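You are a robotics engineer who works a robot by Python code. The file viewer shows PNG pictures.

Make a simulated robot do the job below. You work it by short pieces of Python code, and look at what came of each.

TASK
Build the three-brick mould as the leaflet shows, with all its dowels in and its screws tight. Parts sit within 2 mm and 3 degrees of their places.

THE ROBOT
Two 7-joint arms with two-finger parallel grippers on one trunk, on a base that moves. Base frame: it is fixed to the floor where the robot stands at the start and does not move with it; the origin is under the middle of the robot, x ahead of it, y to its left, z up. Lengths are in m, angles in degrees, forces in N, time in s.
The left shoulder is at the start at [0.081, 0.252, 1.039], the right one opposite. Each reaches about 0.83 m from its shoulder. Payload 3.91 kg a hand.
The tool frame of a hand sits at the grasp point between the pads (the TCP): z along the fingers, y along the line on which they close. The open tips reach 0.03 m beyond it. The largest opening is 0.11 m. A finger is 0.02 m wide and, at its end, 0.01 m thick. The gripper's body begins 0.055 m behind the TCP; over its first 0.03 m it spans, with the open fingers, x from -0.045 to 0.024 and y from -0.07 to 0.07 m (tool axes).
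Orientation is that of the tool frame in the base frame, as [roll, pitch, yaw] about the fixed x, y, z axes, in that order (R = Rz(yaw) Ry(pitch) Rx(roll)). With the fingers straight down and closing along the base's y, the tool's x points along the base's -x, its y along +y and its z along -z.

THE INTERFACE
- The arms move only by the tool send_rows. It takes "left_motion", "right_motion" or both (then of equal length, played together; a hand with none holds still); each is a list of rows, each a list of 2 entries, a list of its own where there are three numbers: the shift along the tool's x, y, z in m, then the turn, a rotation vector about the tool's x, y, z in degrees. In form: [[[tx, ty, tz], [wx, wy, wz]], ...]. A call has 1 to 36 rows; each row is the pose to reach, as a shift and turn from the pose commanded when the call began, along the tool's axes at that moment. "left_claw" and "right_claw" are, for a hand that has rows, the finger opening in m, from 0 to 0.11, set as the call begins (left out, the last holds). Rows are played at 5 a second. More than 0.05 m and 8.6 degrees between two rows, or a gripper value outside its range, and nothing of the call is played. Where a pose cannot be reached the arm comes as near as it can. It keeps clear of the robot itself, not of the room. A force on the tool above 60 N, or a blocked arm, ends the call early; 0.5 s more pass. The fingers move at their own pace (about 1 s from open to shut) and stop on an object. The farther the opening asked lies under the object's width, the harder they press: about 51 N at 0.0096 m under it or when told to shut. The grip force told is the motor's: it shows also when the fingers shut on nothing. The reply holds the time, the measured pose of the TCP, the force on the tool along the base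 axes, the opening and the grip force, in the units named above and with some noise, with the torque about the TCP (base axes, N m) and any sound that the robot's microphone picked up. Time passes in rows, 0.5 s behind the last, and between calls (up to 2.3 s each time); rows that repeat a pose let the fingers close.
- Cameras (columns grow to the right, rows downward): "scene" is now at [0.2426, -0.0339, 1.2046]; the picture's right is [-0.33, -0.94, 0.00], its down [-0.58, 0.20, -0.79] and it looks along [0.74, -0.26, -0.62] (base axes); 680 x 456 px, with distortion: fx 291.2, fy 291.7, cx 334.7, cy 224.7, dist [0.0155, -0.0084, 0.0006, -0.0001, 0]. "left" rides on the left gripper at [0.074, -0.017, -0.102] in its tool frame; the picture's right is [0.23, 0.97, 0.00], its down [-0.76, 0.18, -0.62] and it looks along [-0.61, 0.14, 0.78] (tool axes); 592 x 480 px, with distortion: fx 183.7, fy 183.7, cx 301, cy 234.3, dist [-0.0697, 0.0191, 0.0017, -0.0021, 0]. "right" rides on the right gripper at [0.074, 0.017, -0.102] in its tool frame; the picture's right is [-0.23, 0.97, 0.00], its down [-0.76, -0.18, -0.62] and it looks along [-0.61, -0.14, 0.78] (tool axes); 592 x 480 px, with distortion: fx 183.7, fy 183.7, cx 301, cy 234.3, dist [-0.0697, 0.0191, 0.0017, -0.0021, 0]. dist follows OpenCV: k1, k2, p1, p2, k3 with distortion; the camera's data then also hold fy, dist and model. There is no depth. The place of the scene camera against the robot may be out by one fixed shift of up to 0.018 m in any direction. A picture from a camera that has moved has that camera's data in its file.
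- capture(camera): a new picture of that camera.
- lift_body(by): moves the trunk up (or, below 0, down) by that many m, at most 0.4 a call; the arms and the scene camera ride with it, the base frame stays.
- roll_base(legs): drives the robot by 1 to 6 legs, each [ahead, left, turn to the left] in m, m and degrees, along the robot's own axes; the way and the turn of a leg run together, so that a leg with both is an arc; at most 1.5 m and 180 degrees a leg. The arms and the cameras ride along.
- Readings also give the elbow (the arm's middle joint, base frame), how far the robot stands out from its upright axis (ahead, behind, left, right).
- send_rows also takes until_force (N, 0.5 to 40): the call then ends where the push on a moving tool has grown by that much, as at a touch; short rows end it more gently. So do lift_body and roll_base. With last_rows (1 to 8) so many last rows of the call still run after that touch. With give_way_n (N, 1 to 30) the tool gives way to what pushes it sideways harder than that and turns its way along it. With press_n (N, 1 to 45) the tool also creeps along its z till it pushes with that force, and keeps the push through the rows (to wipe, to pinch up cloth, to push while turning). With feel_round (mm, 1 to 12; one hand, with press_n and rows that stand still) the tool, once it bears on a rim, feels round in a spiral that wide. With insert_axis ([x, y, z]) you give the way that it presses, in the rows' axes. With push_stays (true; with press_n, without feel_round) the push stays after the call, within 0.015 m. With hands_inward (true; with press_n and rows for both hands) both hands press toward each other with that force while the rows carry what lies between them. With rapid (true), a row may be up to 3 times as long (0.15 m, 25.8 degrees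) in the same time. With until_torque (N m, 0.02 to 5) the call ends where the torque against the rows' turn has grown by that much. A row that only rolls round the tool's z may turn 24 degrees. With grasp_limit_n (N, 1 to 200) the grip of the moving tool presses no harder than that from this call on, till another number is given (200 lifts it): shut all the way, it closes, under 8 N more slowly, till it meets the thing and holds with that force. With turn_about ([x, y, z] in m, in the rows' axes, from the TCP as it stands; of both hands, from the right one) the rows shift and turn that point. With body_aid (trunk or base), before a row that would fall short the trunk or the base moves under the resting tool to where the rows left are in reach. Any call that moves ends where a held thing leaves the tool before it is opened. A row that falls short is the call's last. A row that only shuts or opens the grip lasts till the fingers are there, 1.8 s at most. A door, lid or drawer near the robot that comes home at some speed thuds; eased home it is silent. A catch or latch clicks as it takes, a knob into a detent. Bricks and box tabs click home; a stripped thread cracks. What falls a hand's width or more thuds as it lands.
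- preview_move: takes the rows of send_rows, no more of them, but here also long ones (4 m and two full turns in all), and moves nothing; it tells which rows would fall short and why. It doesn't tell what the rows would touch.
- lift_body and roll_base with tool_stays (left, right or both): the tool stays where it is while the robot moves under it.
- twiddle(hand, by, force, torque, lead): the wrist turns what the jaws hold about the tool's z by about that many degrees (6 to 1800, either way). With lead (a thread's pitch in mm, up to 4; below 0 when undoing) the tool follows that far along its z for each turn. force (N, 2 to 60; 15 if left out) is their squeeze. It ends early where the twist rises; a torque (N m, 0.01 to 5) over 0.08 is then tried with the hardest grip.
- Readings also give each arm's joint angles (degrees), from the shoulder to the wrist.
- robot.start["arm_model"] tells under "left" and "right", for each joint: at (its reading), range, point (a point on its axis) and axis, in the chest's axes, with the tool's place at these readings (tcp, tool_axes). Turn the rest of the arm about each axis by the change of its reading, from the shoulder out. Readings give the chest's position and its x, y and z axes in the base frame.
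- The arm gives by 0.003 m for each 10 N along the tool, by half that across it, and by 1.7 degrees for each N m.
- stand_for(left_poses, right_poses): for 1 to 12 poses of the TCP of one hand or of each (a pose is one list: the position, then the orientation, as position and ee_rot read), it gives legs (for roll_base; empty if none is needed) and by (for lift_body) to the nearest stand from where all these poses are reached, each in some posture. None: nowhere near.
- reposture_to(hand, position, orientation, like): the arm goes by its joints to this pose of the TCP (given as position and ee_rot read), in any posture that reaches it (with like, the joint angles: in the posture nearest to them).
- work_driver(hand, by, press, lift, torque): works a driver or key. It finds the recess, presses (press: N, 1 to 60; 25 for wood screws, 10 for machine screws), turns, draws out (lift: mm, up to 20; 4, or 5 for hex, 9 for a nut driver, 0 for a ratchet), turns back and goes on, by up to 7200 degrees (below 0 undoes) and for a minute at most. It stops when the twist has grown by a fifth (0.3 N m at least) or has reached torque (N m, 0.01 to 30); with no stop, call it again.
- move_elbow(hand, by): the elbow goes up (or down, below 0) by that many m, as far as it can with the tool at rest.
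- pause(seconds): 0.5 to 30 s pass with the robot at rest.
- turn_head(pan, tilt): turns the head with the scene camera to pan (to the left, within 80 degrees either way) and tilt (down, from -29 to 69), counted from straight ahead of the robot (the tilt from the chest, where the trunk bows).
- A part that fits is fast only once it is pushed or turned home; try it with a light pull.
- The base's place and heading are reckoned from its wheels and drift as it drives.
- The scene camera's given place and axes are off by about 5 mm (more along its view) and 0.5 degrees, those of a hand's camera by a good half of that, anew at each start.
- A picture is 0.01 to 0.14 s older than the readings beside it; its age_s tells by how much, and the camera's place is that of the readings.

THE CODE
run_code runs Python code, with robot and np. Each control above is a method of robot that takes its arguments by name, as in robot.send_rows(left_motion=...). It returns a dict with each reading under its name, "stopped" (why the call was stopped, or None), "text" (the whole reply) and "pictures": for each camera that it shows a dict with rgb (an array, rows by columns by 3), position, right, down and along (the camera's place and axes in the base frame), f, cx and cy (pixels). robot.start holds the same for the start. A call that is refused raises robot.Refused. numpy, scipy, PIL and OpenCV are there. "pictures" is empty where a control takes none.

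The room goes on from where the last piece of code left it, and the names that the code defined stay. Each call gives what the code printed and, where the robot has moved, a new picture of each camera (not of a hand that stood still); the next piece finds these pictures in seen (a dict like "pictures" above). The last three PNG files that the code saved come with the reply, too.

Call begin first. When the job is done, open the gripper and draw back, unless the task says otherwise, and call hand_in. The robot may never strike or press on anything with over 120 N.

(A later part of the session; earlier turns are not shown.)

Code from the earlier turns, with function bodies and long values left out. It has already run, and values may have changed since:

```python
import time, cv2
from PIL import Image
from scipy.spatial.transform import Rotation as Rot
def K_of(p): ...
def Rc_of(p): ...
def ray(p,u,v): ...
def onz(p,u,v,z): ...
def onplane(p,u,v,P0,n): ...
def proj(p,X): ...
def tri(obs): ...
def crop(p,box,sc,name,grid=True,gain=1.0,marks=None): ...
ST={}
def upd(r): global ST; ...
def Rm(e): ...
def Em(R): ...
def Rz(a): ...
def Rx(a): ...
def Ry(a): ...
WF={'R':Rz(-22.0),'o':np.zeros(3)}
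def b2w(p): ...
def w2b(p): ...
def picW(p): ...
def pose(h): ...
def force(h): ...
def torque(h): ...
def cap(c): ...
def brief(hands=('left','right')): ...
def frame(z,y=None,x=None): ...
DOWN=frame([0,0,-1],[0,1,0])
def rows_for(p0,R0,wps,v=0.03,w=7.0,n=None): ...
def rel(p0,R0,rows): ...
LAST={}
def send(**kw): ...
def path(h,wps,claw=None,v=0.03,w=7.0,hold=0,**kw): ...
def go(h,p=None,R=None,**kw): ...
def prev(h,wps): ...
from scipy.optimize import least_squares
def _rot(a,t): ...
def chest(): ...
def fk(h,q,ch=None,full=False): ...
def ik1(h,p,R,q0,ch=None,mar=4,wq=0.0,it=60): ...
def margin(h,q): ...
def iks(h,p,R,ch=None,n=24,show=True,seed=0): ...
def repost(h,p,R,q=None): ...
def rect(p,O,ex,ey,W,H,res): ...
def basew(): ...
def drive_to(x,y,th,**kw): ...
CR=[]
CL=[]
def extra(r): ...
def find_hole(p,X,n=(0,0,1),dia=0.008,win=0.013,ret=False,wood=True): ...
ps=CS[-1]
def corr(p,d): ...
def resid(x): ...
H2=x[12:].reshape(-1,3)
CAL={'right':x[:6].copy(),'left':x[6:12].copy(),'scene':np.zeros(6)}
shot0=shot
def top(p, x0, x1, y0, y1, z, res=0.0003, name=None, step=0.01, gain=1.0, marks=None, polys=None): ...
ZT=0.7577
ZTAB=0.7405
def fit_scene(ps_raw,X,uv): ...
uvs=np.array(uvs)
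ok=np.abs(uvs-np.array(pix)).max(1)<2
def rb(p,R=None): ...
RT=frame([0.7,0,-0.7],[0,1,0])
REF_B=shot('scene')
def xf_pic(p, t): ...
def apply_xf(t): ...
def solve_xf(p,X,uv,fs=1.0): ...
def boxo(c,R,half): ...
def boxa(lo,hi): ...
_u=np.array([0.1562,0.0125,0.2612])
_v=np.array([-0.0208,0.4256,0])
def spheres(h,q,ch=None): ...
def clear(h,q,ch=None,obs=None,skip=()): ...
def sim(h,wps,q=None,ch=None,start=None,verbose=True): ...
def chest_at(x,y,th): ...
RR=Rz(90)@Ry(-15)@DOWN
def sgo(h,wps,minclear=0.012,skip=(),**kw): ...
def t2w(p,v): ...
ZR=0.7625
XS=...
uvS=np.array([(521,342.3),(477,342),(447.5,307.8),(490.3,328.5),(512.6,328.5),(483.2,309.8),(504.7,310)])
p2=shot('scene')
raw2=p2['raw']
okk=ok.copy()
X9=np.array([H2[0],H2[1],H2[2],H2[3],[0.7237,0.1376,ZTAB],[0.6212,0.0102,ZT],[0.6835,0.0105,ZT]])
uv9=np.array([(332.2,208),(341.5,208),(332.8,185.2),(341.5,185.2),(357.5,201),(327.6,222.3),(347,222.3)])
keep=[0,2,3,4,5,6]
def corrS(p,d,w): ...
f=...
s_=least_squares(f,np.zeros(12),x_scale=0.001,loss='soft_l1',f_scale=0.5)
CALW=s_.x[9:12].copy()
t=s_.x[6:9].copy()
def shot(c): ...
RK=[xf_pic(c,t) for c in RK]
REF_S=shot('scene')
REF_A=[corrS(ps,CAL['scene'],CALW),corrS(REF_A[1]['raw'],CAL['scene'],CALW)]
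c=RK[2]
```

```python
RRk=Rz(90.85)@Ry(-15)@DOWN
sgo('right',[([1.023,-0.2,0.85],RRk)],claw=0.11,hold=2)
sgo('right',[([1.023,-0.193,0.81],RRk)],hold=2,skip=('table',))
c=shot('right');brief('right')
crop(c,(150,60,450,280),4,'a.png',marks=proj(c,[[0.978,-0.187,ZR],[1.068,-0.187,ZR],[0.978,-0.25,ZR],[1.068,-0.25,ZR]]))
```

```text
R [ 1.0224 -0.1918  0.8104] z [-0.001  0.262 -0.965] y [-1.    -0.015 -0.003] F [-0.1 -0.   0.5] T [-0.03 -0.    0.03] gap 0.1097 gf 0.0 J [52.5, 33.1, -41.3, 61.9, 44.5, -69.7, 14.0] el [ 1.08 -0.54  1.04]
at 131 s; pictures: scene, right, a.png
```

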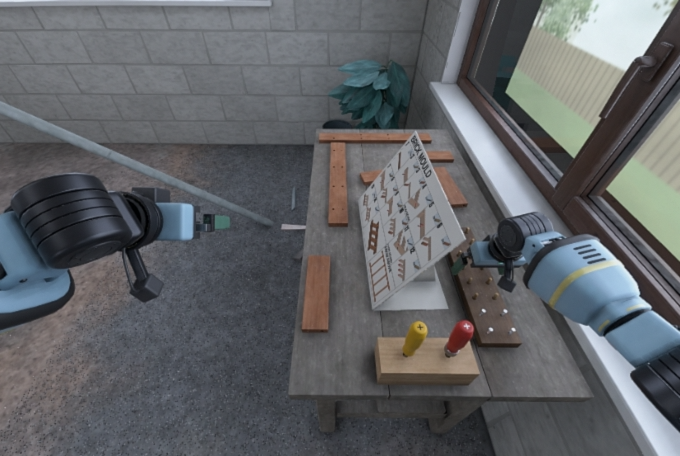

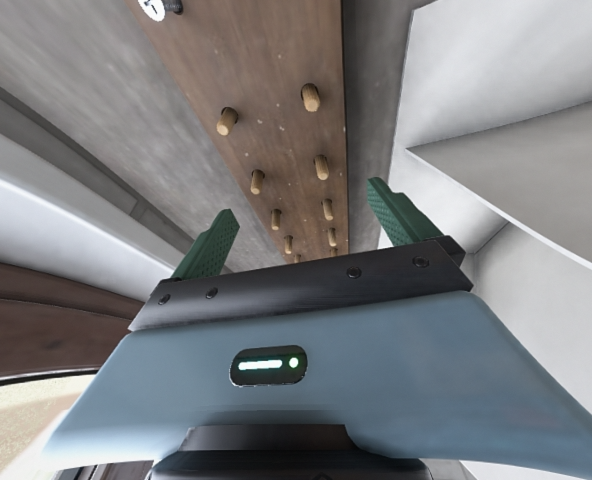

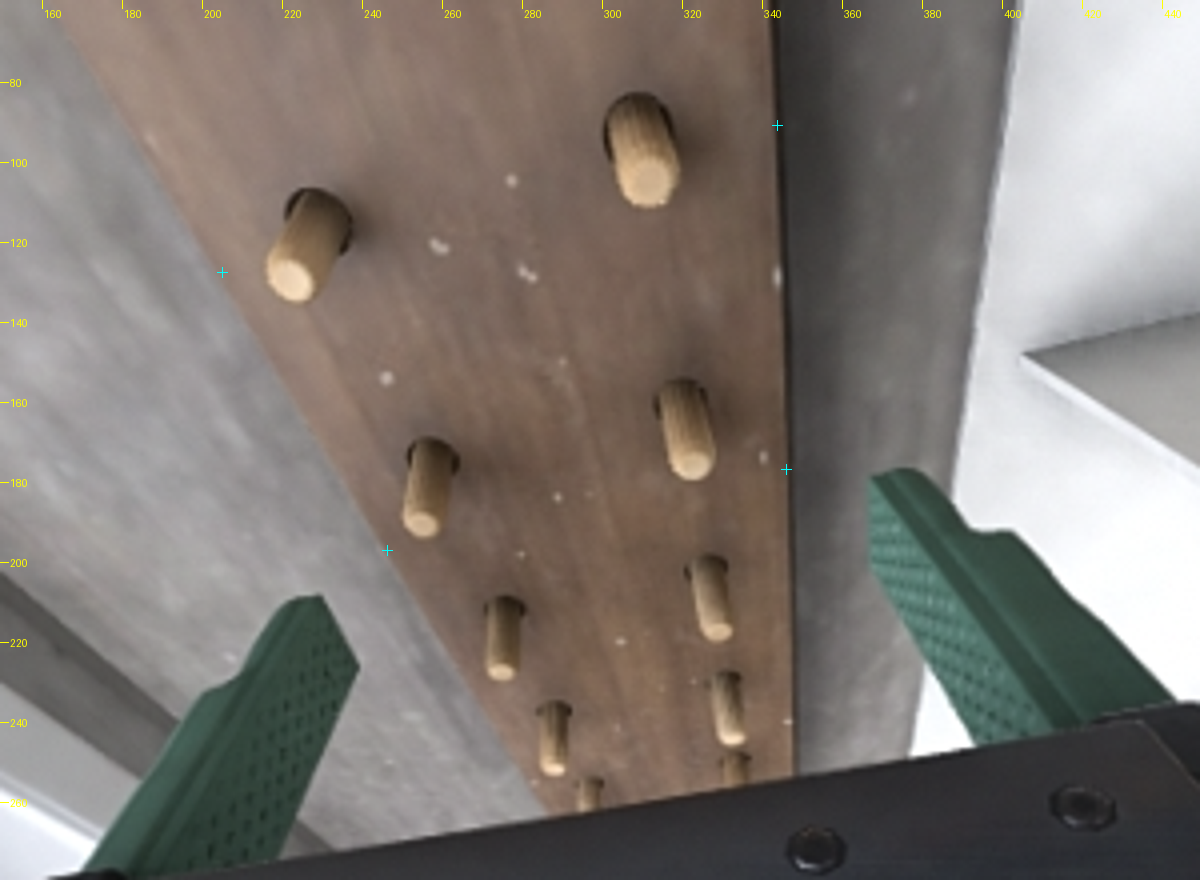

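```python
def stay(h,n=3,claw=None,**kw):
    a={h+'_motion':[[[0,0,0],[0,0,0]]]*n}
    if claw is not None:a[h+'_claw']=claw
    return send(**a,**kw)
def nudge(h,d,n=None,v=0.005,rot=None,hold=0,claw=None,**kw):
    # shift by d (W axes) from the commanded pose
    p0,R0=pose(h);d=np.array(d,float);n=n or max(1,int(np.ceil(np.linalg.norm(d)/v)))
    rv=np.zeros(3) if rot is None else R0.T@np.array(rot,float)
    rows=[[(R0.T@d*i/n).tolist(),(rv*i/n).tolist()] for i in range(1,n+1)];rows+=[rows[-1]]*hold
    a={h+'_motion':rows}
    if claw is not None:a[h+'_claw']=claw
    return send(**a,**kw)
go('right',[1.023,-0.193,0.776],RRk,v=0.008,until_force=6);brief('right')
stay('right',5,claw=0.07);brief('right')
nudge('right',[0,0,0.005],n=10,until_force=8);brief('right')
stay('right',4);brief('right')
```

```text
R [ 1.0224 -0.193   0.7736] z [-0.001  0.262 -0.965] y [-1.    -0.015 -0.003] F [ 0.8 -0.2 -0.2] T [-0.03  0.01 -0.01] gap 0.1097 gf 0.1 J [51.8, 30.2, -41.7, 54.9, 43.8, -64.4, 11.4] el [ 1.06 -0.54  1.03]
R [ 1.0225 -0.1931  0.7743] z [ 0.002  0.254 -0.967] y [-1.    -0.013 -0.005] F [2.4 0.8 0.4] T [ 0.04 -0.01  0.01] gap 0.0899 gf 50.7 J [52.2, 30.0, -41.8, 54.2, 43.9, -64.8, 11.1] el [ 1.06 -0.54  1.03]
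  >> stopped in row 7 (right hand): the force on the tool changed by as much as was asked; the commanded pose now lies on the row's line, as far along as the tool got
R [ 1.0225 -0.1931  0.7743] z [ 0.002  0.254 -0.967] y [-1.    -0.013 -0.005] F [ 2.4 -0.2  0.5] T [ 0.11 -0.15 -0.08] gap 0.0899 gf 50.6 J [52.2, 29.9, -41.7, 54.2, 43.8, -64.8, 11.1] el [ 1.06 -0.54  1.03]
STOPPED stopped in row 7 (right hand): the force on the tool changed by as much as was asked; the commanded pose now lies on the row's line, as far along as the tool got
R [ 1.0225 -0.1931  0.7743] z [ 0.002  0.254 -0.967] y [-1.    -0.013 -0.005] F [ 1.9 -3.7  0.2] T [ 0.04 -0.    0.  ] gap 0.0899 gf 50.9 J [52.2, 29.9, -41.7, 54.1, 43.8, -64.8, 11.0] el [ 1.06 -0.54  1.03]
at 137 s; pictures: scene, right
```

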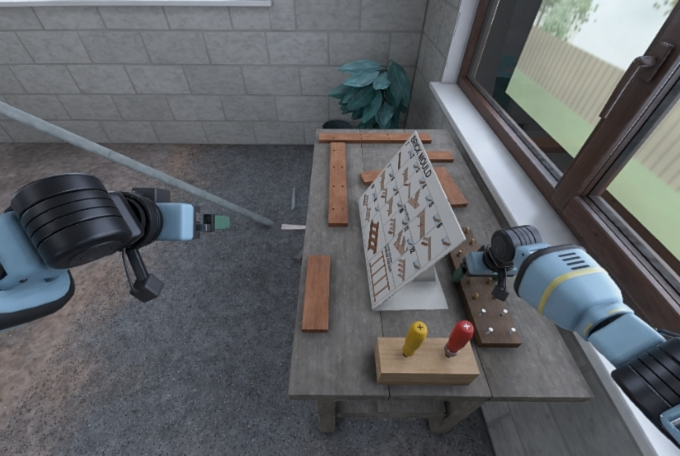

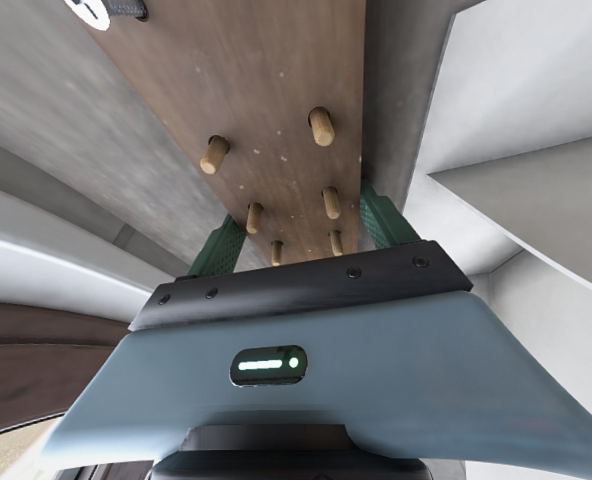

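```python
nudge('right',[0,0,0.008],n=12,until_force=15);brief('right')
```

```text
>> stopped in row 12 (right hand): the force on the tool changed by as much as was asked; the commanded pose now lies on the row's line, as far along as the tool got
R [ 1.0225 -0.1931  0.7743] z [ 0.002  0.252 -0.968] y [-1.    -0.013 -0.005] F [ 1.8 -2.2 -0.3] T [-0.01 -0.05 -0.03] gap 0.0899 gf 51.3 J [52.1, 29.9, -41.6, 54.2, 43.7, -64.9, 11.1] el [ 1.06 -0.54  1.03]
STOPPED stopped in row 12 (right hand): the force on the tool changed by as much as was asked; the commanded pose now lies on the row's line, as far along as the tool got
at 140 s; pictures: scene
```

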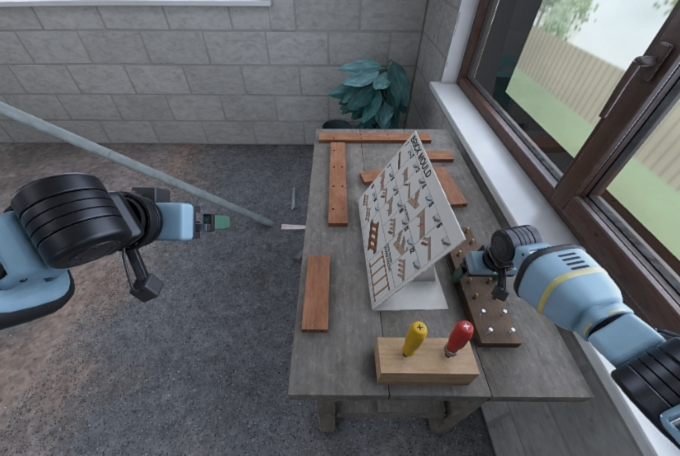

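```python
stay('right',4,claw=0.11)
nudge('right',[0,0,0.055],v=0.015);brief('right')
RACK0=np.array([0.9991,-0.2534]);RKu=np.array([-np.sin(np.radians(0.85)),np.cos(np.radians(0.85))]);RKv=np.array([RKu[1],-RKu[0]])
def rackpos(i,j): return np.r_[RACK0+RKu*0.045*i+RKv*0.0505*j,ZR]   # i=0..5 dowels, -1,-2 screws ; j=0,1
def tcp_for(P,R,off): return np.array(P)-R@np.array(off)
D=rackpos(0,0)
sgo('right',[(tcp_for([D[0],D[1],0.80],RR,[0,0,0.024]),RR)],claw=0.03,hold=2,skip=('table',));brief('right')
c=shot('right')
crop(c,(240,120,380,240),8,'a.png',marks=proj(c,[D,D+[0,0,0.018],rackpos(1,0),rackpos(0,1)]))
```

```text
R [ 1.0207 -0.1916  0.83  ] z [ 0.002  0.259 -0.966] y [-1.    -0.013 -0.005] F [ 0.5 -0.9 -0.3] T [ 0.01 -0.01 -0.01] gap 0.1098 gf 0.1 J [52.7, 34.1, -40.0, 65.2, 44.3, -72.9, 14.9] el [ 1.08 -0.54  1.05]
R [ 1.0009 -0.2598  0.8234] z [-0.007  0.257 -0.966] y [-1.    -0.004  0.007] F [-0.5  0.1  0.8] T [0.03 0.05 0.05] gap 0.0303 gf 0.0 J [41.5, 40.7, -38.5, 85.4, 43.0, -76.0, 25.9] el [ 1.11 -0.6   1.03]
at 144 s; pictures: scene, right, a.png
```

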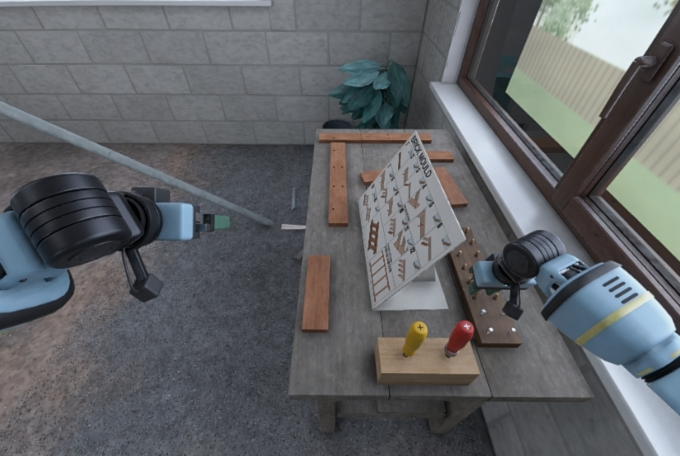

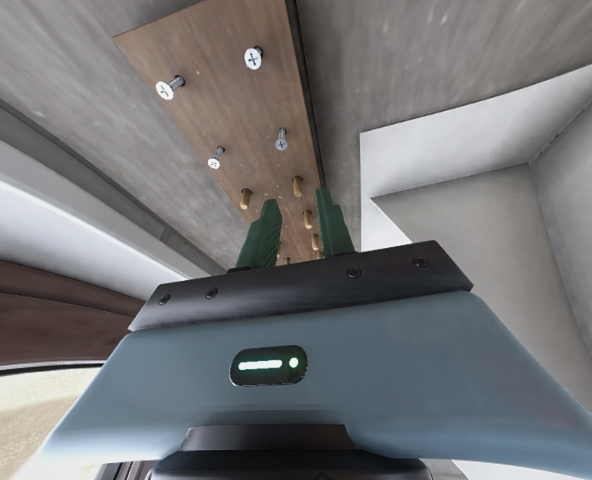

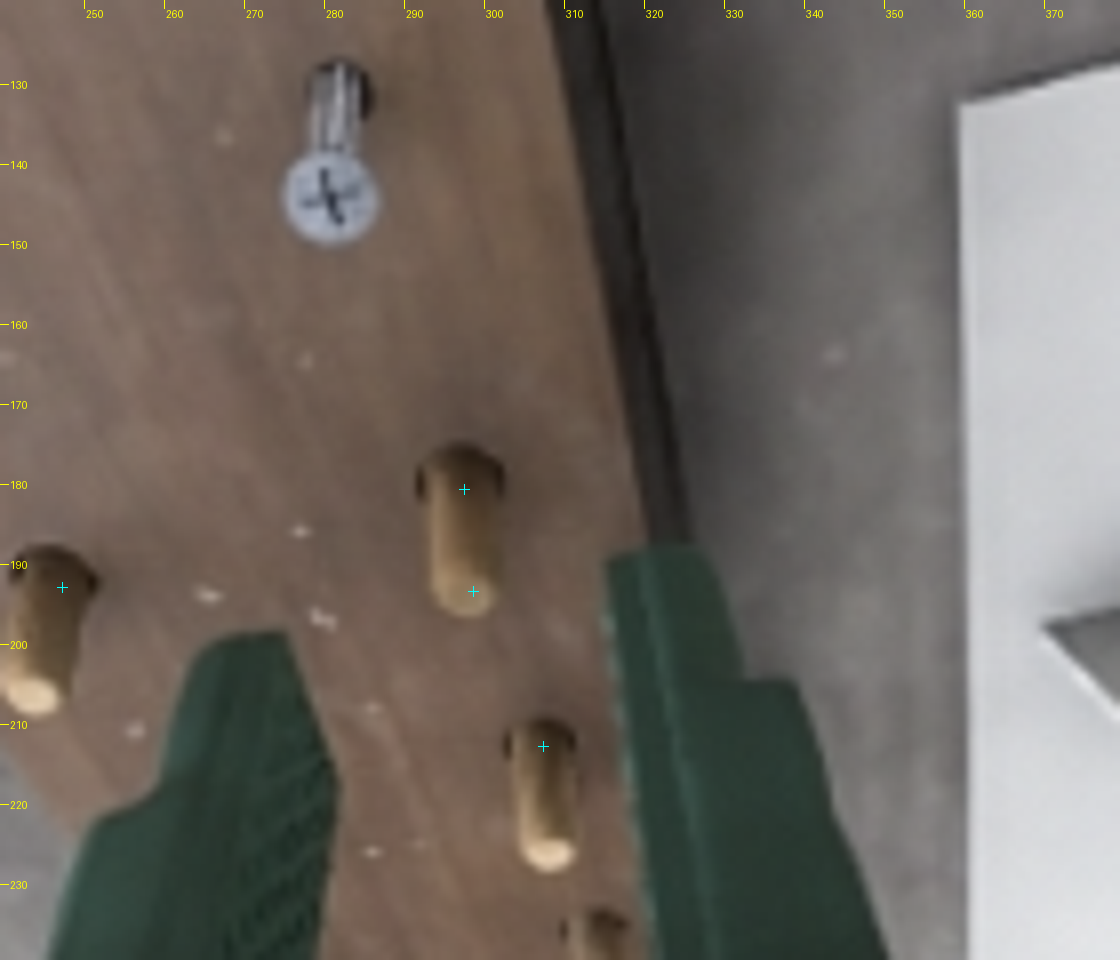

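```python
def perr(h,p,R):
    pp,RR_=pose(h);return np.array(p)-pp,np.degrees(Rot.from_matrix(R@RR_.T).as_rotvec())
def fine(h,p,R,tol=0.0003,rtol=0.2,it=4,verbose=False):
    for i in range(it):
        e,a=perr(h,p,R)
        if np.linalg.norm(e)<tol and np.linalg.norm(a)<rtol:break
        go(h,p,R,hold=1,v=0.01)
    e,a=perr(h,p,R)
    if verbose:print('fine',i,np.round(e*1000,2),np.round(a,2))
fine('right',tcp_for([D[0],D[1],0.795],RR,[0,0,0.024]),RR,verbose=True)
go('right',tcp_for([D[0],D[1],0.7745],RR,[0,0,0.024]),RR,v=0.005,until_force=5)
fine('right',tcp_for([D[0],D[1],0.7745],RR,[0,0,0.024]),RR,verbose=True)
c0=shot('right')
stay('right',5,claw=0.0,grasp_limit_n=30);brief('right')
c1=shot('right');G0=pose('right')
nudge('right',[0,0,0.035],v=0.004,until_force=8);brief('right')
c2=shot('right')
Image.fromarray(np.hstack([np.array(crop(c_,(260,160,340,240),6,'t.png',gain=1.3)) for c_ in(c0,c1,c2)])).save('a.png')
import os;os.remove('t.png')
```

```text
fine 3 [-0.2   0.31  0.78] [ 0.1   0.1  -0.18]
fine 3 [-1.88 -0.07 -0.82] [-0.3  -0.19 -0.06]
R [ 1.0006 -0.2595  0.7985] z [-0.009  0.266 -0.964] y [-1.    -0.002  0.008] F [-2.6 -0.6 -0.3] T [-0.03  0.11  0.05] gap 0.0064 gf 47.0 J [40.4, 39.0, -39.0, 81.6, 41.5, -72.0, 24.8] el [ 1.11 -0.6   1.02]
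R [ 1.0024 -0.2611  0.8332] z [-0.007  0.264 -0.965] y [-1.    -0.002  0.007] F [0.  0.  0.4] T [-0.03  0.01 -0.02] gap 0.0064 gf 47.1 J [41.4, 41.2, -37.8, 86.9, 42.8, -76.9, 26.3] el [ 1.11 -0.6   1.03]
at 154 s; pictures: scene, right, a.png
```

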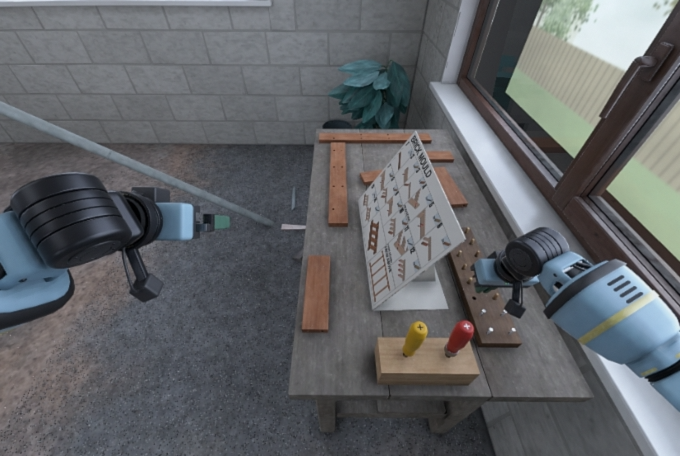

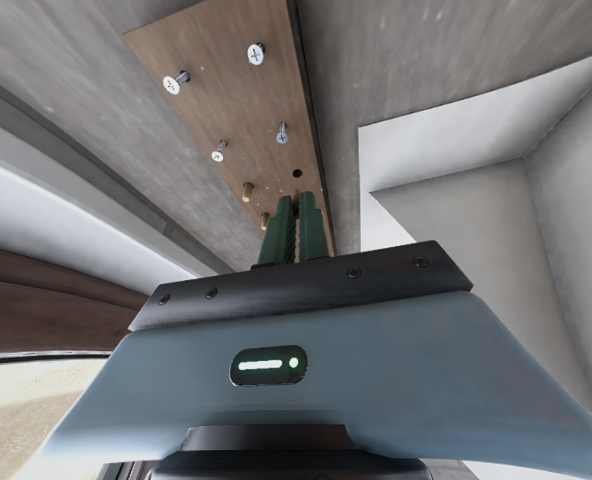

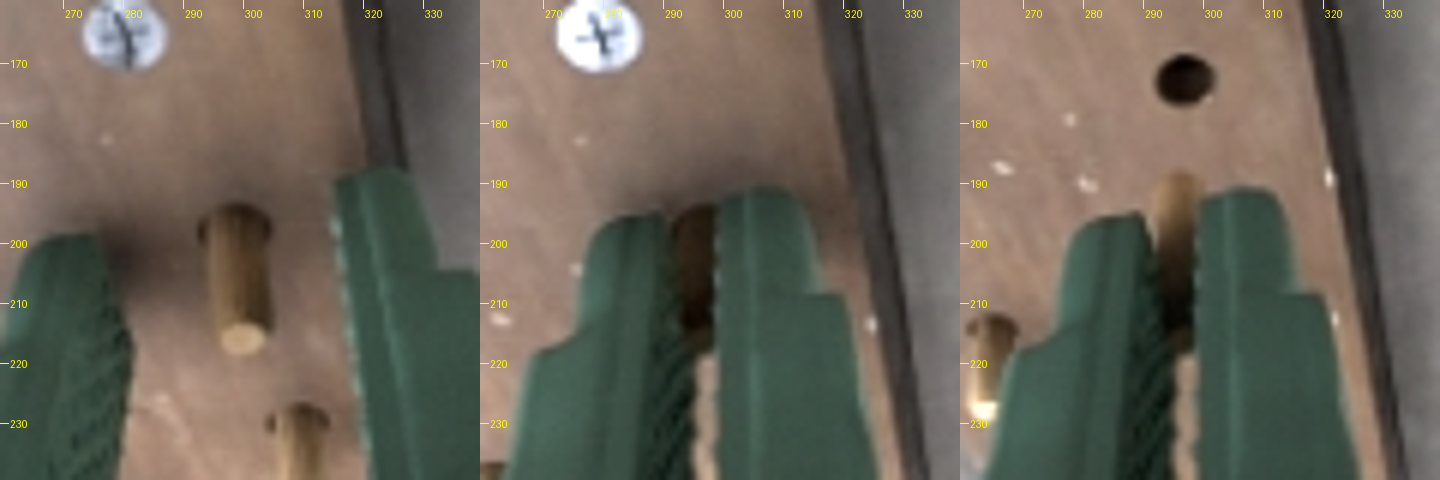

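```python
pt,Rt_=G0
ax_t=Rt_.T@np.array([0,0,-1.]);top_t=Rt_.T@(np.r_[D[:2],0.7805]-pt);print(ax_t,top_t)
near=Rt_.T@np.array([0,-1.,0])
for L in(0.026,0.028,0.030,0.032,0.035,0.04):
    print(L,proj(c2,t2w(c2,top_t+ax_t*L+near*0.0032)),proj(c2,t2w(c2,top_t+ax_t*(L-0.001)+near*0.004)))
nudge('right',[0,0,0.04],v=0.015)
def camtcp(h):
    p=robot.capture(camera=h)['pictures'][h];p=picW(p);return p['position'],np.array(p['along'])
p_=pose('right')[0];c_=camtcp('right')[0];acc=np.zeros(3)
for d_ in[(0,0,0),(1,0,0),(1,0,0),(1,0,0),(-1,0,0),(-1,0,0),(-1,0,0),(0,0,0),(0,1,0),(0,1,0),(0,-1,0),(0,-1,0),(0,0,1),(0,0,1),(0,0,-1),(0,0,-1),(0,0,0)]:
    nudge('right',np.array(d_)*0.001,n=1,hold=1);acc+=d_
    print(acc,np.round((pose('right')[0]-p_)*1000,1),np.round((camtcp('right')[0]-c_)*1000,1),ST['right_ee_rot'],ST['chest position'])
```

```text
[ 0.2656 -0.0084  0.9641] [-0.0011  0.0014  0.019 ]
0.026 [[297.5598 187.7545]] [[297.4026 187.7982]]
0.028 [[297.4336 186.2431]] [[297.2766 186.2746]]
0.03 [[297.3093 184.7559]] [[297.1526 184.7754]]
0.032 [[297.187  183.2924]] [[297.0305 183.3003]]
0.035 [[297.0069 181.1401]] [[296.8509 181.1314]]
0.04 [[296.7159 177.6639]] [[296.5606 177.629 ]]
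[0. 0. 0.] [ 0.1 -0.2  0.1] [ 0.1 -0.2  0. ] [179.6, 15.2, -112.6] [0.3203, -0.9762, 1.2486]
[1. 0. 0.] [-0.1  0.8  1. ] [ 0.7 -1.7  1.9] [179.6, 15.2, -112.6] [0.3203, -0.9762, 1.2486]
[2. 0. 0.] [0.8 0.6 1.6] [ 1.8 -1.   1.2] [179.6, 15.2, -112.6] [0.3203, -0.9762, 1.2486]
[3. 0. 0.] [ 2.  -0.1  0.9] [ 2.7 -1.5  2.3] [179.6, 15.2, -112.6] [0.3203, -0.9762, 1.2486]
[2. 0. 0.] [ 0.4 -0.5  1.4] [ 2.2 -3.6  0.8] [179.6, 15.2, -112.6] [0.3203, -0.9762, 1.2486]
[1. 0. 0.] [0.5 0.4 1.9] [ 1.1 -0.4  1.7] [179.6, 15.2, -112.6] [0.3203, -0.9762, 1.2486]
[0. 0. 0.] [-0.4  0.7  1.8] [-0.5 -0.8  1.6] [179.6, 15.2, -112.6] [0.3203, -0.9762, 1.2486]
[0. 0. 0.] [-0.4  0.8  1.9] [-0.6 -0.8  1.7] [179.6, 15.2, -112.6] [0.3203, -0.9762, 1.2486]
[0. 1. 0.] [-0.1  1.6  1.4] [ 0.3 -0.7  2.4] [179.6, 15.2, -112.6] [0.3203, -0.9762, 1.2486]
[0. 2. 0.] [-0.   2.9  1.9] [1.1 1.1 1.8] [179.6, 15.2, -112.6] [0.3203, -0.9762, 1.2486]
[0. 1. 0.] [-1.3  2.2  1.3] [-0.2 -1.3  0.8] [179.6, 15.2, -112.6] [0.3203, -0.9763, 1.2486]
[0. 0. 0.] [-0.3 -0.2  1.3] [-0.3 -1.9  1.5] [179.6, 15.2, -112.6] [0.3203, -0.9763, 1.2486]
[0. 0. 1.] [-1.8  0.4  2. ] [-0.3 -2.   2.4] [179.6, 15.2, -112.6] [0.3203, -0.9763, 1.2486]
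[0. 0. 2.] [-0.8 -0.1  3.1] [ 0.7 -2.1  3.1] [179.6, 15.2, -112.6] [0.3203, -0.9763, 1.2486]
[0. 0. 1.] [-0.9  1.2  3.2] [-1.1 -1.4  1.5] [179.6, 15.2, -112.6] [0.3203, -0.9762, 1.2486]
[0. 0. 0.] [-0.4  0.5  1.4] [ 1.5 -1.2  0.7] [179.6, 15.2, -112.6] [0.3203, -0.9762, 1.2486]
[0. 0. 0.] [-0.5  0.4  1.3] [ 1.5 -1.2  0.7] [179.6, 15.2, -112.6] [0.3203, -0.9762, 1.2486]
at 163 s; pictures: scene, right
```

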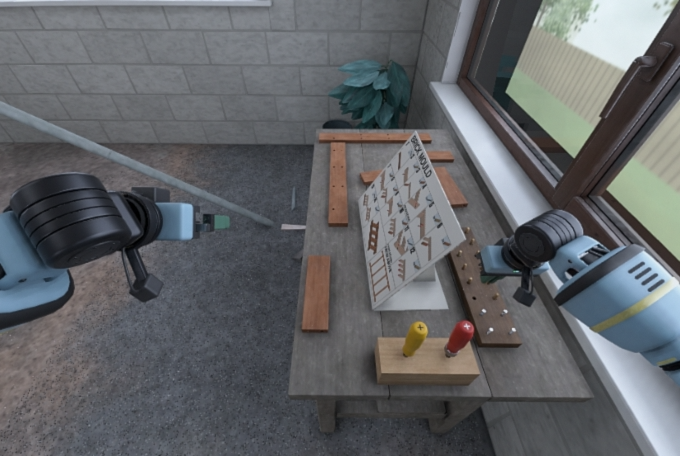

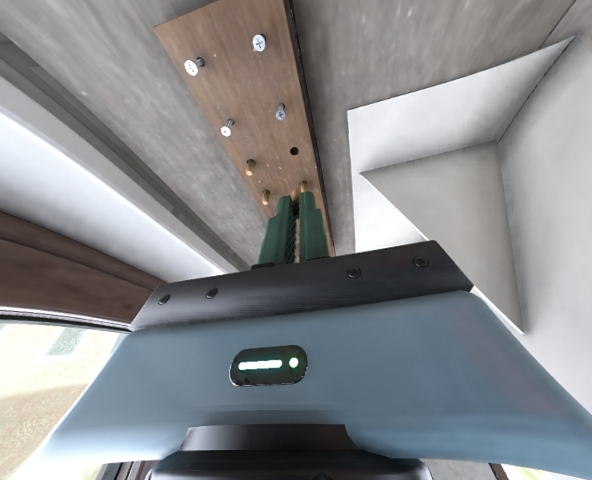

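```python
mpose=pose   # measured
def mpose(h): return b2w(ST[h+'_position']),WF['R'].T@Rm(ST[h+'_ee_rot'])
CMD={}
def resync(hs=('left','right')):
    for h in hs: CMD[h]=(np.array(ST[h+'_position'],float),Rm(ST[h+'_ee_rot']))
resync()
def pose(h): return b2w(CMD[h][0]),WF['R'].T@CMD[h][1]
def send(**kw):
    r=upd(robot.send_rows(**kw));LAST['r']=r;extra(r)
    special=any(k in kw for k in('press_n','give_way_n','feel_round','turn_about','body_aid'))
    for h in('left','right'):
        if h+'_motion' not in kw: continue
        if r['stopped'] or special or 'out of reach' in r['text']: resync([h]);continue
        t,w=kw[h+'_motion'][-1];p,R=CMD[h];p2=p+R@np.array(t);R2=R@Rot.from_rotvec(np.radians(w)).as_matrix()
        pm,Rm_=np.array(ST[h+'_position']),Rm(ST[h+'_ee_rot']);free=np.linalg.norm(ST[h+'_force'])<8
        if free and np.linalg.norm(pm-p2)>0.005: print('  (resync %s %.1f mm)'%(h,1000*np.linalg.norm(pm-p2)));p2,R2=pm,Rm_
        elif free and (np.linalg.norm(t)>0.03 or np.linalg.norm(w)>10):
            p2=p2+0.3*(pm-p2);R2=Rot.from_rotvec(0.3*Rot.from_matrix(Rm_@R2.T).as_rotvec()).as_matrix()@R2
        CMD[h]=(p2,R2)
    return r
def repost(h,p,R,q=None):
    a=dict(hand=h,position=w2b(p).tolist(),orientation=Em(WF['R']@R).tolist())
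    if q is not None:a['like']=[float(x) for x in q]
    r=upd(robot.reposture_to(**a));extra(r);resync([h]);return r
def elbow(h,by):
    r=upd(robot.move_elbow(hand=h,by=by));extra(r);resync([h]);return r
_drive0=drive_to
def drive_to(x,y,th,**kw):
    r=_drive0(x,y,th,**kw);resync();return r
def lift(by,**kw):
    r=upd(robot.lift_body(by=by,**kw));extra(r);resync();return r
def brief(hands=('left','right')):
    if isinstance(hands,str): hands=(hands,)
    for h in hands:
        p,R=mpose(h)
        print(h[0].upper(),p,'d',np.round((p-pose(h)[0])*1000,1),'z',np.round(R[:,2],3),'y',np.round(R[:,1],3),'F',np.round(force(h),1),'T',np.round(torque(h),2),'gap',ST[h+'_finger_gap'],'gf',ST[h+'_grip_force'],'J',np.round(ST[h+'_joint angles']).astype(int))
MOUNT={}
for h,cs in(('right',CR),('left',CL)):
    tt=np.array([c['tR'].T@(c['position']-c['tp']) for c in cs]);Rr=Rot.from_matrix([c['tR'].T@Rc_of(c) for c in cs])
    print(h,tt.mean(0),tt.std(0),np.degrees((Rr*Rr.mean().inv()).as_rotvec()).std(0))
    nom=np.array([0.074,0.017 if h=='right' else -0.017,-0.102]);t0=0.5*(tt.mean(0)+nom);Rm0=Rr.mean().as_matrix()
    MOUNT[h]=(t0+Rm0@CAL[h][:3],Rm0@Rot.from_rotvec(CAL[h][3:]).as_matrix())
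def shot(c,meas=False):
    r=robot.capture(camera=c);p=picW(r['pictures'][c]);p['cam']=c
    if c=='scene':
        q=corr(p,CAL[c]);q['position']=q['position']+CALW
    else:
        q=dict(p);tp,tR=mpose(c) if meas else pose(c);tR=mpose(c)[1];q['tp'],q['tR']=tp,tR
        q['position']=tp+tR@MOUNT[c][0];q['right'],q['down'],q['along']=(tR@MOUNT[c][1]).T
    q['raw']=p;q['base']=basew();return q
acc=np.zeros(3)
for d_ in[(0,0,0),(1,0,0),(1,0,0),(-1,0,0),(-1,0,0),(0,.5,0),(0,.5,0),(0,-1,0),(0,0,-10),(0,0,-10),(10,0,0),(-10,0,0),(0,10,0),(0,-10,0),(0,0,20)]:
    nudge('right',np.array(d_)*0.001,n=2,hold=1);acc+=d_
    f_=find_hole(shot('right'),D,dia=0.009,win=0.012,wood=False)
    print(acc,np.round((f_['P']-D)*1000,2),round(f_['d']*1000,1))
```

```text
right [ 0.0742  0.017  -0.1028] [0.0009 0.0009 0.0007] [0.0754 0.087  0.0546]
left [ 0.0737 -0.0172 -0.103 ] [0.0008 0.001  0.0006] [0.0397 0.0575 0.0574]
[0. 0. 0.] [ 1.28 -0.81  0.  ] 9.7
[1. 0. 0.] [ 1.32 -0.76  0.  ] 9.7
[2. 0. 0.] [ 0.85 -0.63  0.  ] 9.8
[1. 0. 0.] [ 0.59 -0.56  0.  ] 9.6
[0. 0. 0.] [1.12 0.33 0.  ] 9.8
[0.  0.5 0. ] [ 0.77 -0.11  0.  ] 9.7
[0. 1. 0.] [ 0.74 -0.72  0.  ] 9.9
[0. 0. 0.] [ 1.02 -0.7   0.  ] 9.7
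[  0.   0. -10.] [ 0.34 -0.15  0.  ] 9.6
[  0.   0. -20.] [0.56 0.1  0.  ] 9.7
[ 10.   0. -20.] [1.49 0.61 0.  ] 9.7
[  0.   0. -20.] [ 1.67 -0.28  0.  ] 9.8
[  0.  10. -20.] [0.69 0.28 0.  ] 9.9
[  0.   0. -20.] [ 0.09 -0.65  0.  ] 9.8
[0. 0. 0.] [0.92 0.49 0.  ] 9.8
at 174 s; pictures: scene
```

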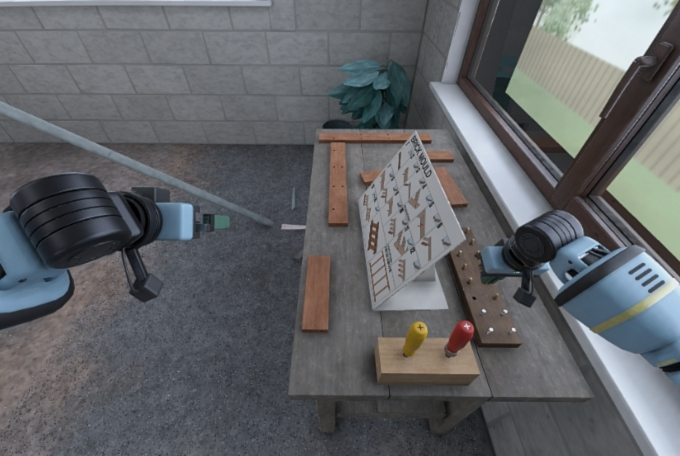

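```python
LF0=np.array([0.7237,0.1376,0.7412]);LFu=_u/np.linalg.norm(_u);LFv=-_v/np.linalg.norm(_v);LFv=LFv-LFu*(LFu@LFv)
EX,EY=np.array([1.,0,0]),np.array([0,1.,0])
LMK=[(np.array([x_,y_,z_]),EX,EY,hs) for x_,y_,z_,hs in[(0.57,-0.46,ZTAB,0.04),(1.17,-0.455,ZTAB,0.04),(0.936,-0.274,ZTAB,0.03),(0.744,-0.283,ZTAB,0.025),(0.55,0.655,ZTAB,0.04),(0.747,0.655,ZTAB,0.035),(0.96,0.66,ZTAB,0.035),(0.917,0.147,ZTAB,0.025),(0.7237,0.1376,ZTAB,0.025),(1.0695,-0.367,ZR,0.018),(0.9806,-0.367,ZR,0.018),(0.74,-0.45,0.82,0.025),(0.74,-0.385,0.82,0.025),(0.975,-0.47,ZTAB,0.025)]]
LMK+=[(LF0+LFu*a_+LFv*b_,LFu,LFv,0.04) for a_ in(0.05,0.13,0.21,0.265) for b_ in(0.05,0.16,0.27,0.38)]
def gray(im): return cv2.GaussianBlur(im.astype(np.float32).mean(2),(0,0),0.8)
def inview(p,X,m=12):
    if (X-p['position'])@p['along']<0.1:return False
    u,v=proj(p,X)[0];return m<u<p['rgb'].shape[1]-m and m<v<p['rgb'].shape[0]-m
def reloc_fit(p,refs,verbose=True):
    ref=min(refs,key=lambda r:np.linalg.norm(r['position']-p['position']));T=np.zeros(3);res=0.0015
    for srch in(0.06,0.012,0.006):
        q=xf_pic(p,T);Xs=[];uv=[]
        for X,a,b,hs in LMK:
            if not(inview(ref,X) and inview(q,X)):continue
            hs=round(hs/res)*res;sr=round(srch/res)*res
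            t_=gray(rect(ref,X-hs*a-hs*b,a,b,2*hs+1e-6,2*hs+1e-6,res));g=gray(rect(q,X-(hs+sr)*(a+b),a,b,2*(hs+sr)+1e-6,2*(hs+sr)+1e-6,res))
            if t_.std()<3:continue
            m=cv2.matchTemplate(g,t_,cv2.TM_CCOEFF_NORMED);iy,ix=np.unravel_index(m.argmax(),m.shape)
            if m[iy,ix]<0.75 or iy in(0,m.shape[0]-1) or ix in(0,m.shape[1]-1):continue
            sub=lambda a_,b_,c_:0.5*(a_-c_)/(a_-2*b_+c_)
            dx=(ix+sub(*m[iy,ix-1:ix+2]))*res-sr;dy=(iy+sub(*m[iy-1:iy+2,ix]))*res-sr
            Xs.append(X);uv.append(proj(q,X+dx*a+dy*b)[0])
        if len(Xs)<4:raise RuntimeError('reloc failed %d'%len(Xs))
        Xs=np.array(Xs);uv=np.array(uv);f=lambda t:(proj(xf_pic(p,t),Xs)-uv).ravel()
        T=least_squares(f,T,loss='soft_l1',f_scale=0.5,x_scale=0.001).x;T=least_squares(f,T,loss='cauchy',f_scale=0.7,x_scale=0.001).x
    e=np.linalg.norm(f(T).reshape(-1,2),axis=1);ninl=int((e<1.5).sum())
    sh=xf_pic(p,T)['position']-p['position']
    if verbose:print('reloc shift',np.round(sh[:2]*1000,1),'rot %.2f'%np.degrees(T[2]),'inl',ninl,'/',len(e),'med %.2f'%np.median(e))
    if ninl<4:raise RuntimeError('reloc weak')
    return T
REFS=[REF_A[0],REF_S]
def reloc():
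    p=shot('scene');T=reloc_fit(p,REFS);apply_xf(T);return xf_pic(p,T)
print(reloc_fit(REF_A[1],REFS))
rb_=corrS(REF_B['raw'],CAL['scene'],CALW);T=reloc_fit(rb_,REFS);REFS.append(xf_pic(rb_,T))
def travel_pose(h):
    sg=1 if h=='left' else -1;return rb([0.46,sg*0.25,1.10],RT)
sgo('right',[([1.02,-0.27,1.05],RR),([0.98,-0.32,1.12],Rz(90)@RT)]);sgo('right',[(rb([0.46,-0.27,1.12]),travel_pose('right')[1])]);brief();print(clear('right',ST['right_joint angles']),b2w(ST['right_elbow']))
```

```text
reloc shift [ 0.1 -0.1] rot -0.00 inl 20 / 20 med 0.10
[ 0.0001 -0.0001 -0.    ]
reloc shift [ 0.7 -1.7] rot -0.18 inl 13 / 13 med 0.20
Traceback (most recent call last):
  File "code51", line 39, in <module>
    sgo('right',[([1.02,-0.27,1.05],RR),([0.98,-0.32,1.12],Rz(90)@RT)]);sgo('right',[(rb([0.46,-0.27,1.12]),travel_pose('right')[1])]);brief();print(clear('right',ST['right_joint angles']),b2w(ST['right_elbow']))
    ~~~^^^^^^^^^^^^^^^^^^^^^^^^^^^^^^^^^^^^^^^^^^^^^^^^^^^^^^^^^^^^^^^^
  File "code39", line 9, in sgo
    if worst[0]<minclear or em>0.003: raise RuntimeError('unsafe %s err %.4f q %s'%(worst,em,np.round(q)))
                                      ^^^^^^^^^^^^^^^^^^^^^^^^^^^^^^^^^^^^^^^^^^^^^^^^^^^^^^^^^^^^^^^^^^^^
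RuntimeError: unsafe (0.009, 'wall', 'up') err 0.0000 q [ 44.  59. -21. 134.  45. -90.  47.]
at 174 s; pictures: none, as the robot has not moved
```

```python
def leave_rack():
    p,R=pose('right');sgo('right',[([p[0],max(p[1],basew()[1]+0.53),p[2]+0.08],R),([1.0,basew()[1]+0.57,1.11],Rz(90)@Ry(-25)@DOWN)],skip=('table',))
    drive_to(0.52,-0.78,72)
    sgo('right',[(rb([0.48,-0.27,1.12]),travel_pose('right')[1])])
    drive_to(0.33,-0.62,35)
    drive_to(0.25,-0.35,0)
leave_rack();drive_to(0.26,0.28,0);p=reloc();print(basew());brief()
```

```text
base [ 0.5238 -0.7838 72.4091] None
base [ 0.3218 -0.6132 35.9091] None
base [ 0.2485 -0.3464  0.1091] None
base [ 0.2611  0.2738 -0.0909] None
reloc shift [11.8 -0.3] rot -0.88 inl 17 / 17 med 0.09
[ 0.2729  0.2754 -0.9669]
L [0.7375 0.5223 1.081 ] d [0. 0. 0.] z [ 0.707 -0.013 -0.707] y [ 0.019  1.    -0.   ] F [-0.4  0.   0.5] T [-0.01 -0.   -0.01] gap 0.1099 gf 0.0 J [ 57  53 -45 133  35 -90  58]
R [ 0.7426 -0.001   1.1184] d [0. 0. 0.] z [ 0.709 -0.015 -0.705] y [ 0.019  1.    -0.002] F [-1.   0.6  0.5] T [-0.02  0.05  0.  ] gap 0.0064 gf 47.0 J [ 53  48 -30 130  38 -96  48]
at 192 s; pictures: scene, right, left
```

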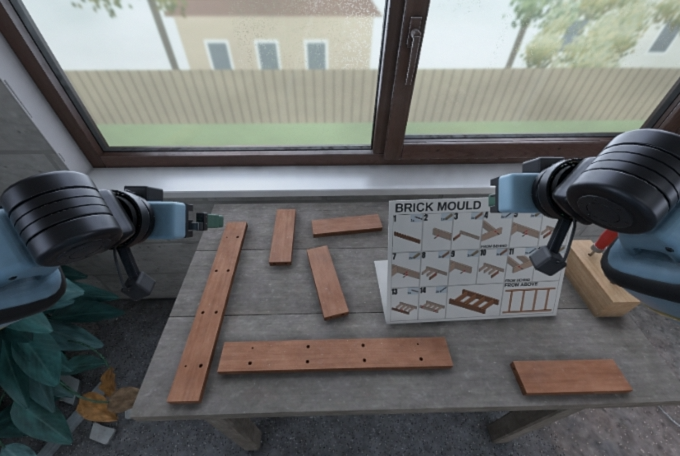

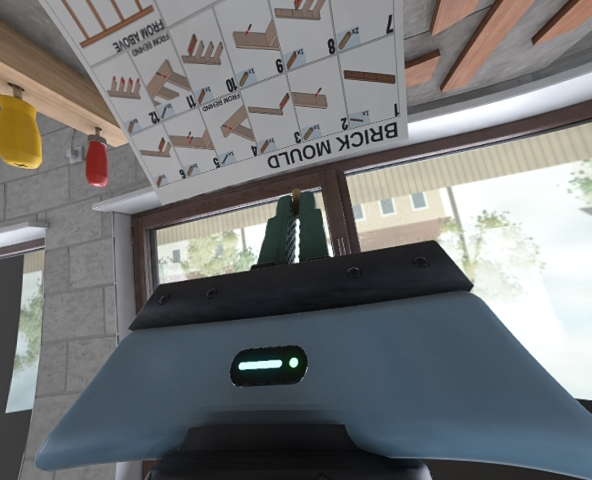

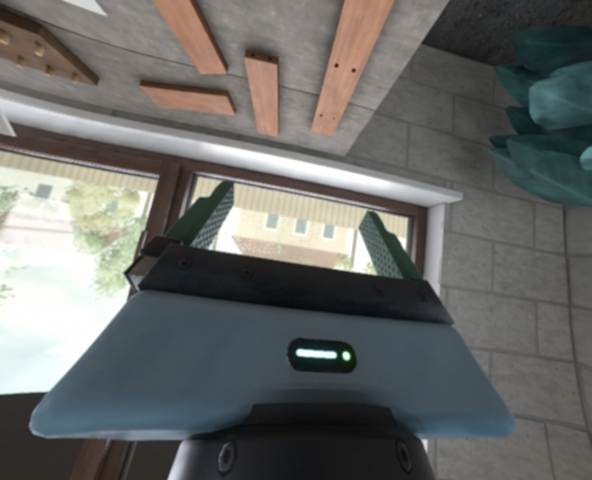

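```python
SH=np.array([[sx*0.016,y_,0] for y_ in(-0.186,-0.062,0.062,0.186) for sx in(-1,1)])  # side holes, board frame (x across, y along)
def fit_board(pics,c0,yaw0,small=+1,z=None,idx=range(8),verbose=True,win=0.014):
    # small=+1: screw holes on the board's +x row
    z=ZT if z is None else z;c=np.array([c0[0],c0[1],z]);yaw=yaw0
    for it in range(2):
        A=[];B=[];Wt=[]
        for p in pics:
            for j in idx:
                dia=0.0047 if (abs(SH[j,1])>0.1 and SH[j,0]*small>0) else 0.008
                f_=find_hole(p,c+Rz(yaw)@SH[j],dia=dia,win=win if it==0 else 0.011)
                if f_ and f_['dist']<0.42:A.append(SH[j]);B.append(f_['P']);Wt.append((f_['ca']/f_['dist'])**1)
        A=np.array(A);B=np.array(B);Wt=np.array(Wt)/np.mean(Wt)
        fn=lambda v:np.r_[(((A@Rz(v[2]).T+[v[0],v[1],z]-B)[:,:2])*Wt[:,None]).ravel()*1000,(v[2]-yaw0)*0.05]
        v=least_squares(fn,[c[0],c[1],yaw],loss='soft_l1',f_scale=0.4,x_scale=[0.001,0.001,0.3]).x;c[:2]=v[:2];yaw=v[2]
    if verbose:print('board',c,'yaw %.2f'%yaw,'n',len(A),'rms %.2f'%np.sqrt(np.mean(fn(v)[:-1]**2)))
    return c,yaw
RL90=Rz(-90+0.95)@DOWN
sgo('left',[([0.66,0.40,0.95],Rz(-50)@Ry(-15)@DOWN),([0.648,0.262,0.85],RL90)],claw=0.085,hold=1)
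c=shot('left');cB,yB=fit_board([c],[0.6477,0.262],0.95)
go('left',[cB[0],cB[1],0.80],Rz(-90+yB)@DOWN)
r=go('left',[cB[0],cB[1],0.7735],Rz(-90+yB)@DOWN,v=0.008,until_force=6)
stay('left',5,claw=0.04);brief('left')
nudge('left',[0,0,0.06],v=0.01,hold=3);brief('left')
```

```text
board [0.6505 0.2654 0.7577] yaw 0.91 n 4 rms 0.15
L [0.6499 0.2649 0.7737] d [-0.5 -0.5  0.2] z [ 0.    -0.002 -1.   ] y [1.    0.013 0.   ] F [-1.  -0.3  1.8] T [-0.01 -0.01 -0.02] gap 0.0614 gf 51.5 J [ 59   9 -85  81  49 -82 -16]
L [0.651  0.2666 0.8339] d [0.4 0.9 0.3] z [ 0.  0. -1.] y [1.    0.013 0.   ] F [-0.5  0.5 -3.2] T [ 0.02  0.01 -0.01] gap 0.0614 gf 51.7 J [ 63  11 -82  90  53 -90 -12]
at 202 s; pictures: scene, left
```

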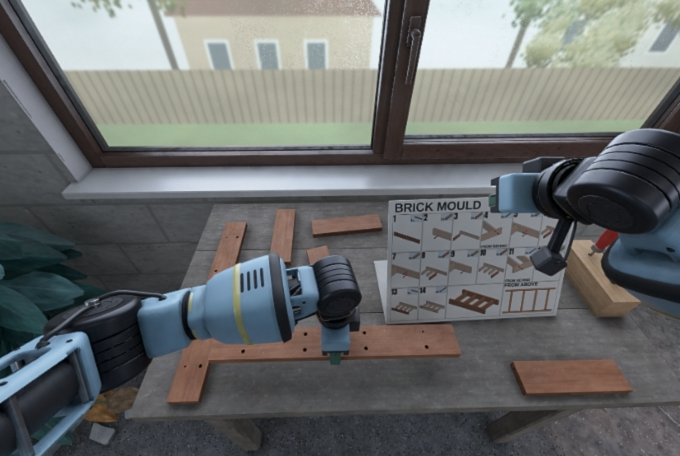

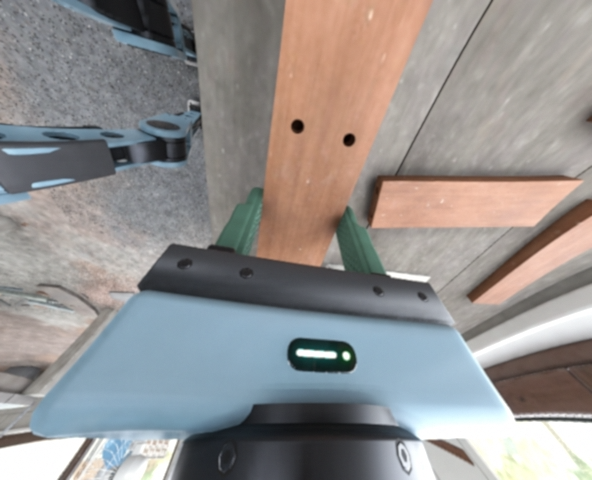

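```python
drive_to(0.27,-0.22,0);p=reloc();print(basew());brief('left')
go('left',[0.685,-0.2,0.80],Rz(-90+2)@DOWN)
c=shot('left');top(c,0.55,0.80,-0.25,0.2,ZTAB,0.0005,'a.png',step=0.02)
```

```text
base [ 0.2652 -0.2096  0.3331] None
reloc shift [1.7 0.7] rot -0.27 inl 11 / 11 med 0.31
[ 0.267  -0.2083  0.0675]
L [ 0.6501 -0.2173  0.8338] d [0. 0. 0.] z [ 0.002 -0.002 -1.   ] y [1.    0.02  0.002] F [-0.7 -0.5 -3.1] T [ 0.03  0.   -0.01] gap 0.0614 gf 50.9 J [ 63  11 -82  90  53 -90 -12]
at 207 s; pictures: scene, right, left, a.png
```

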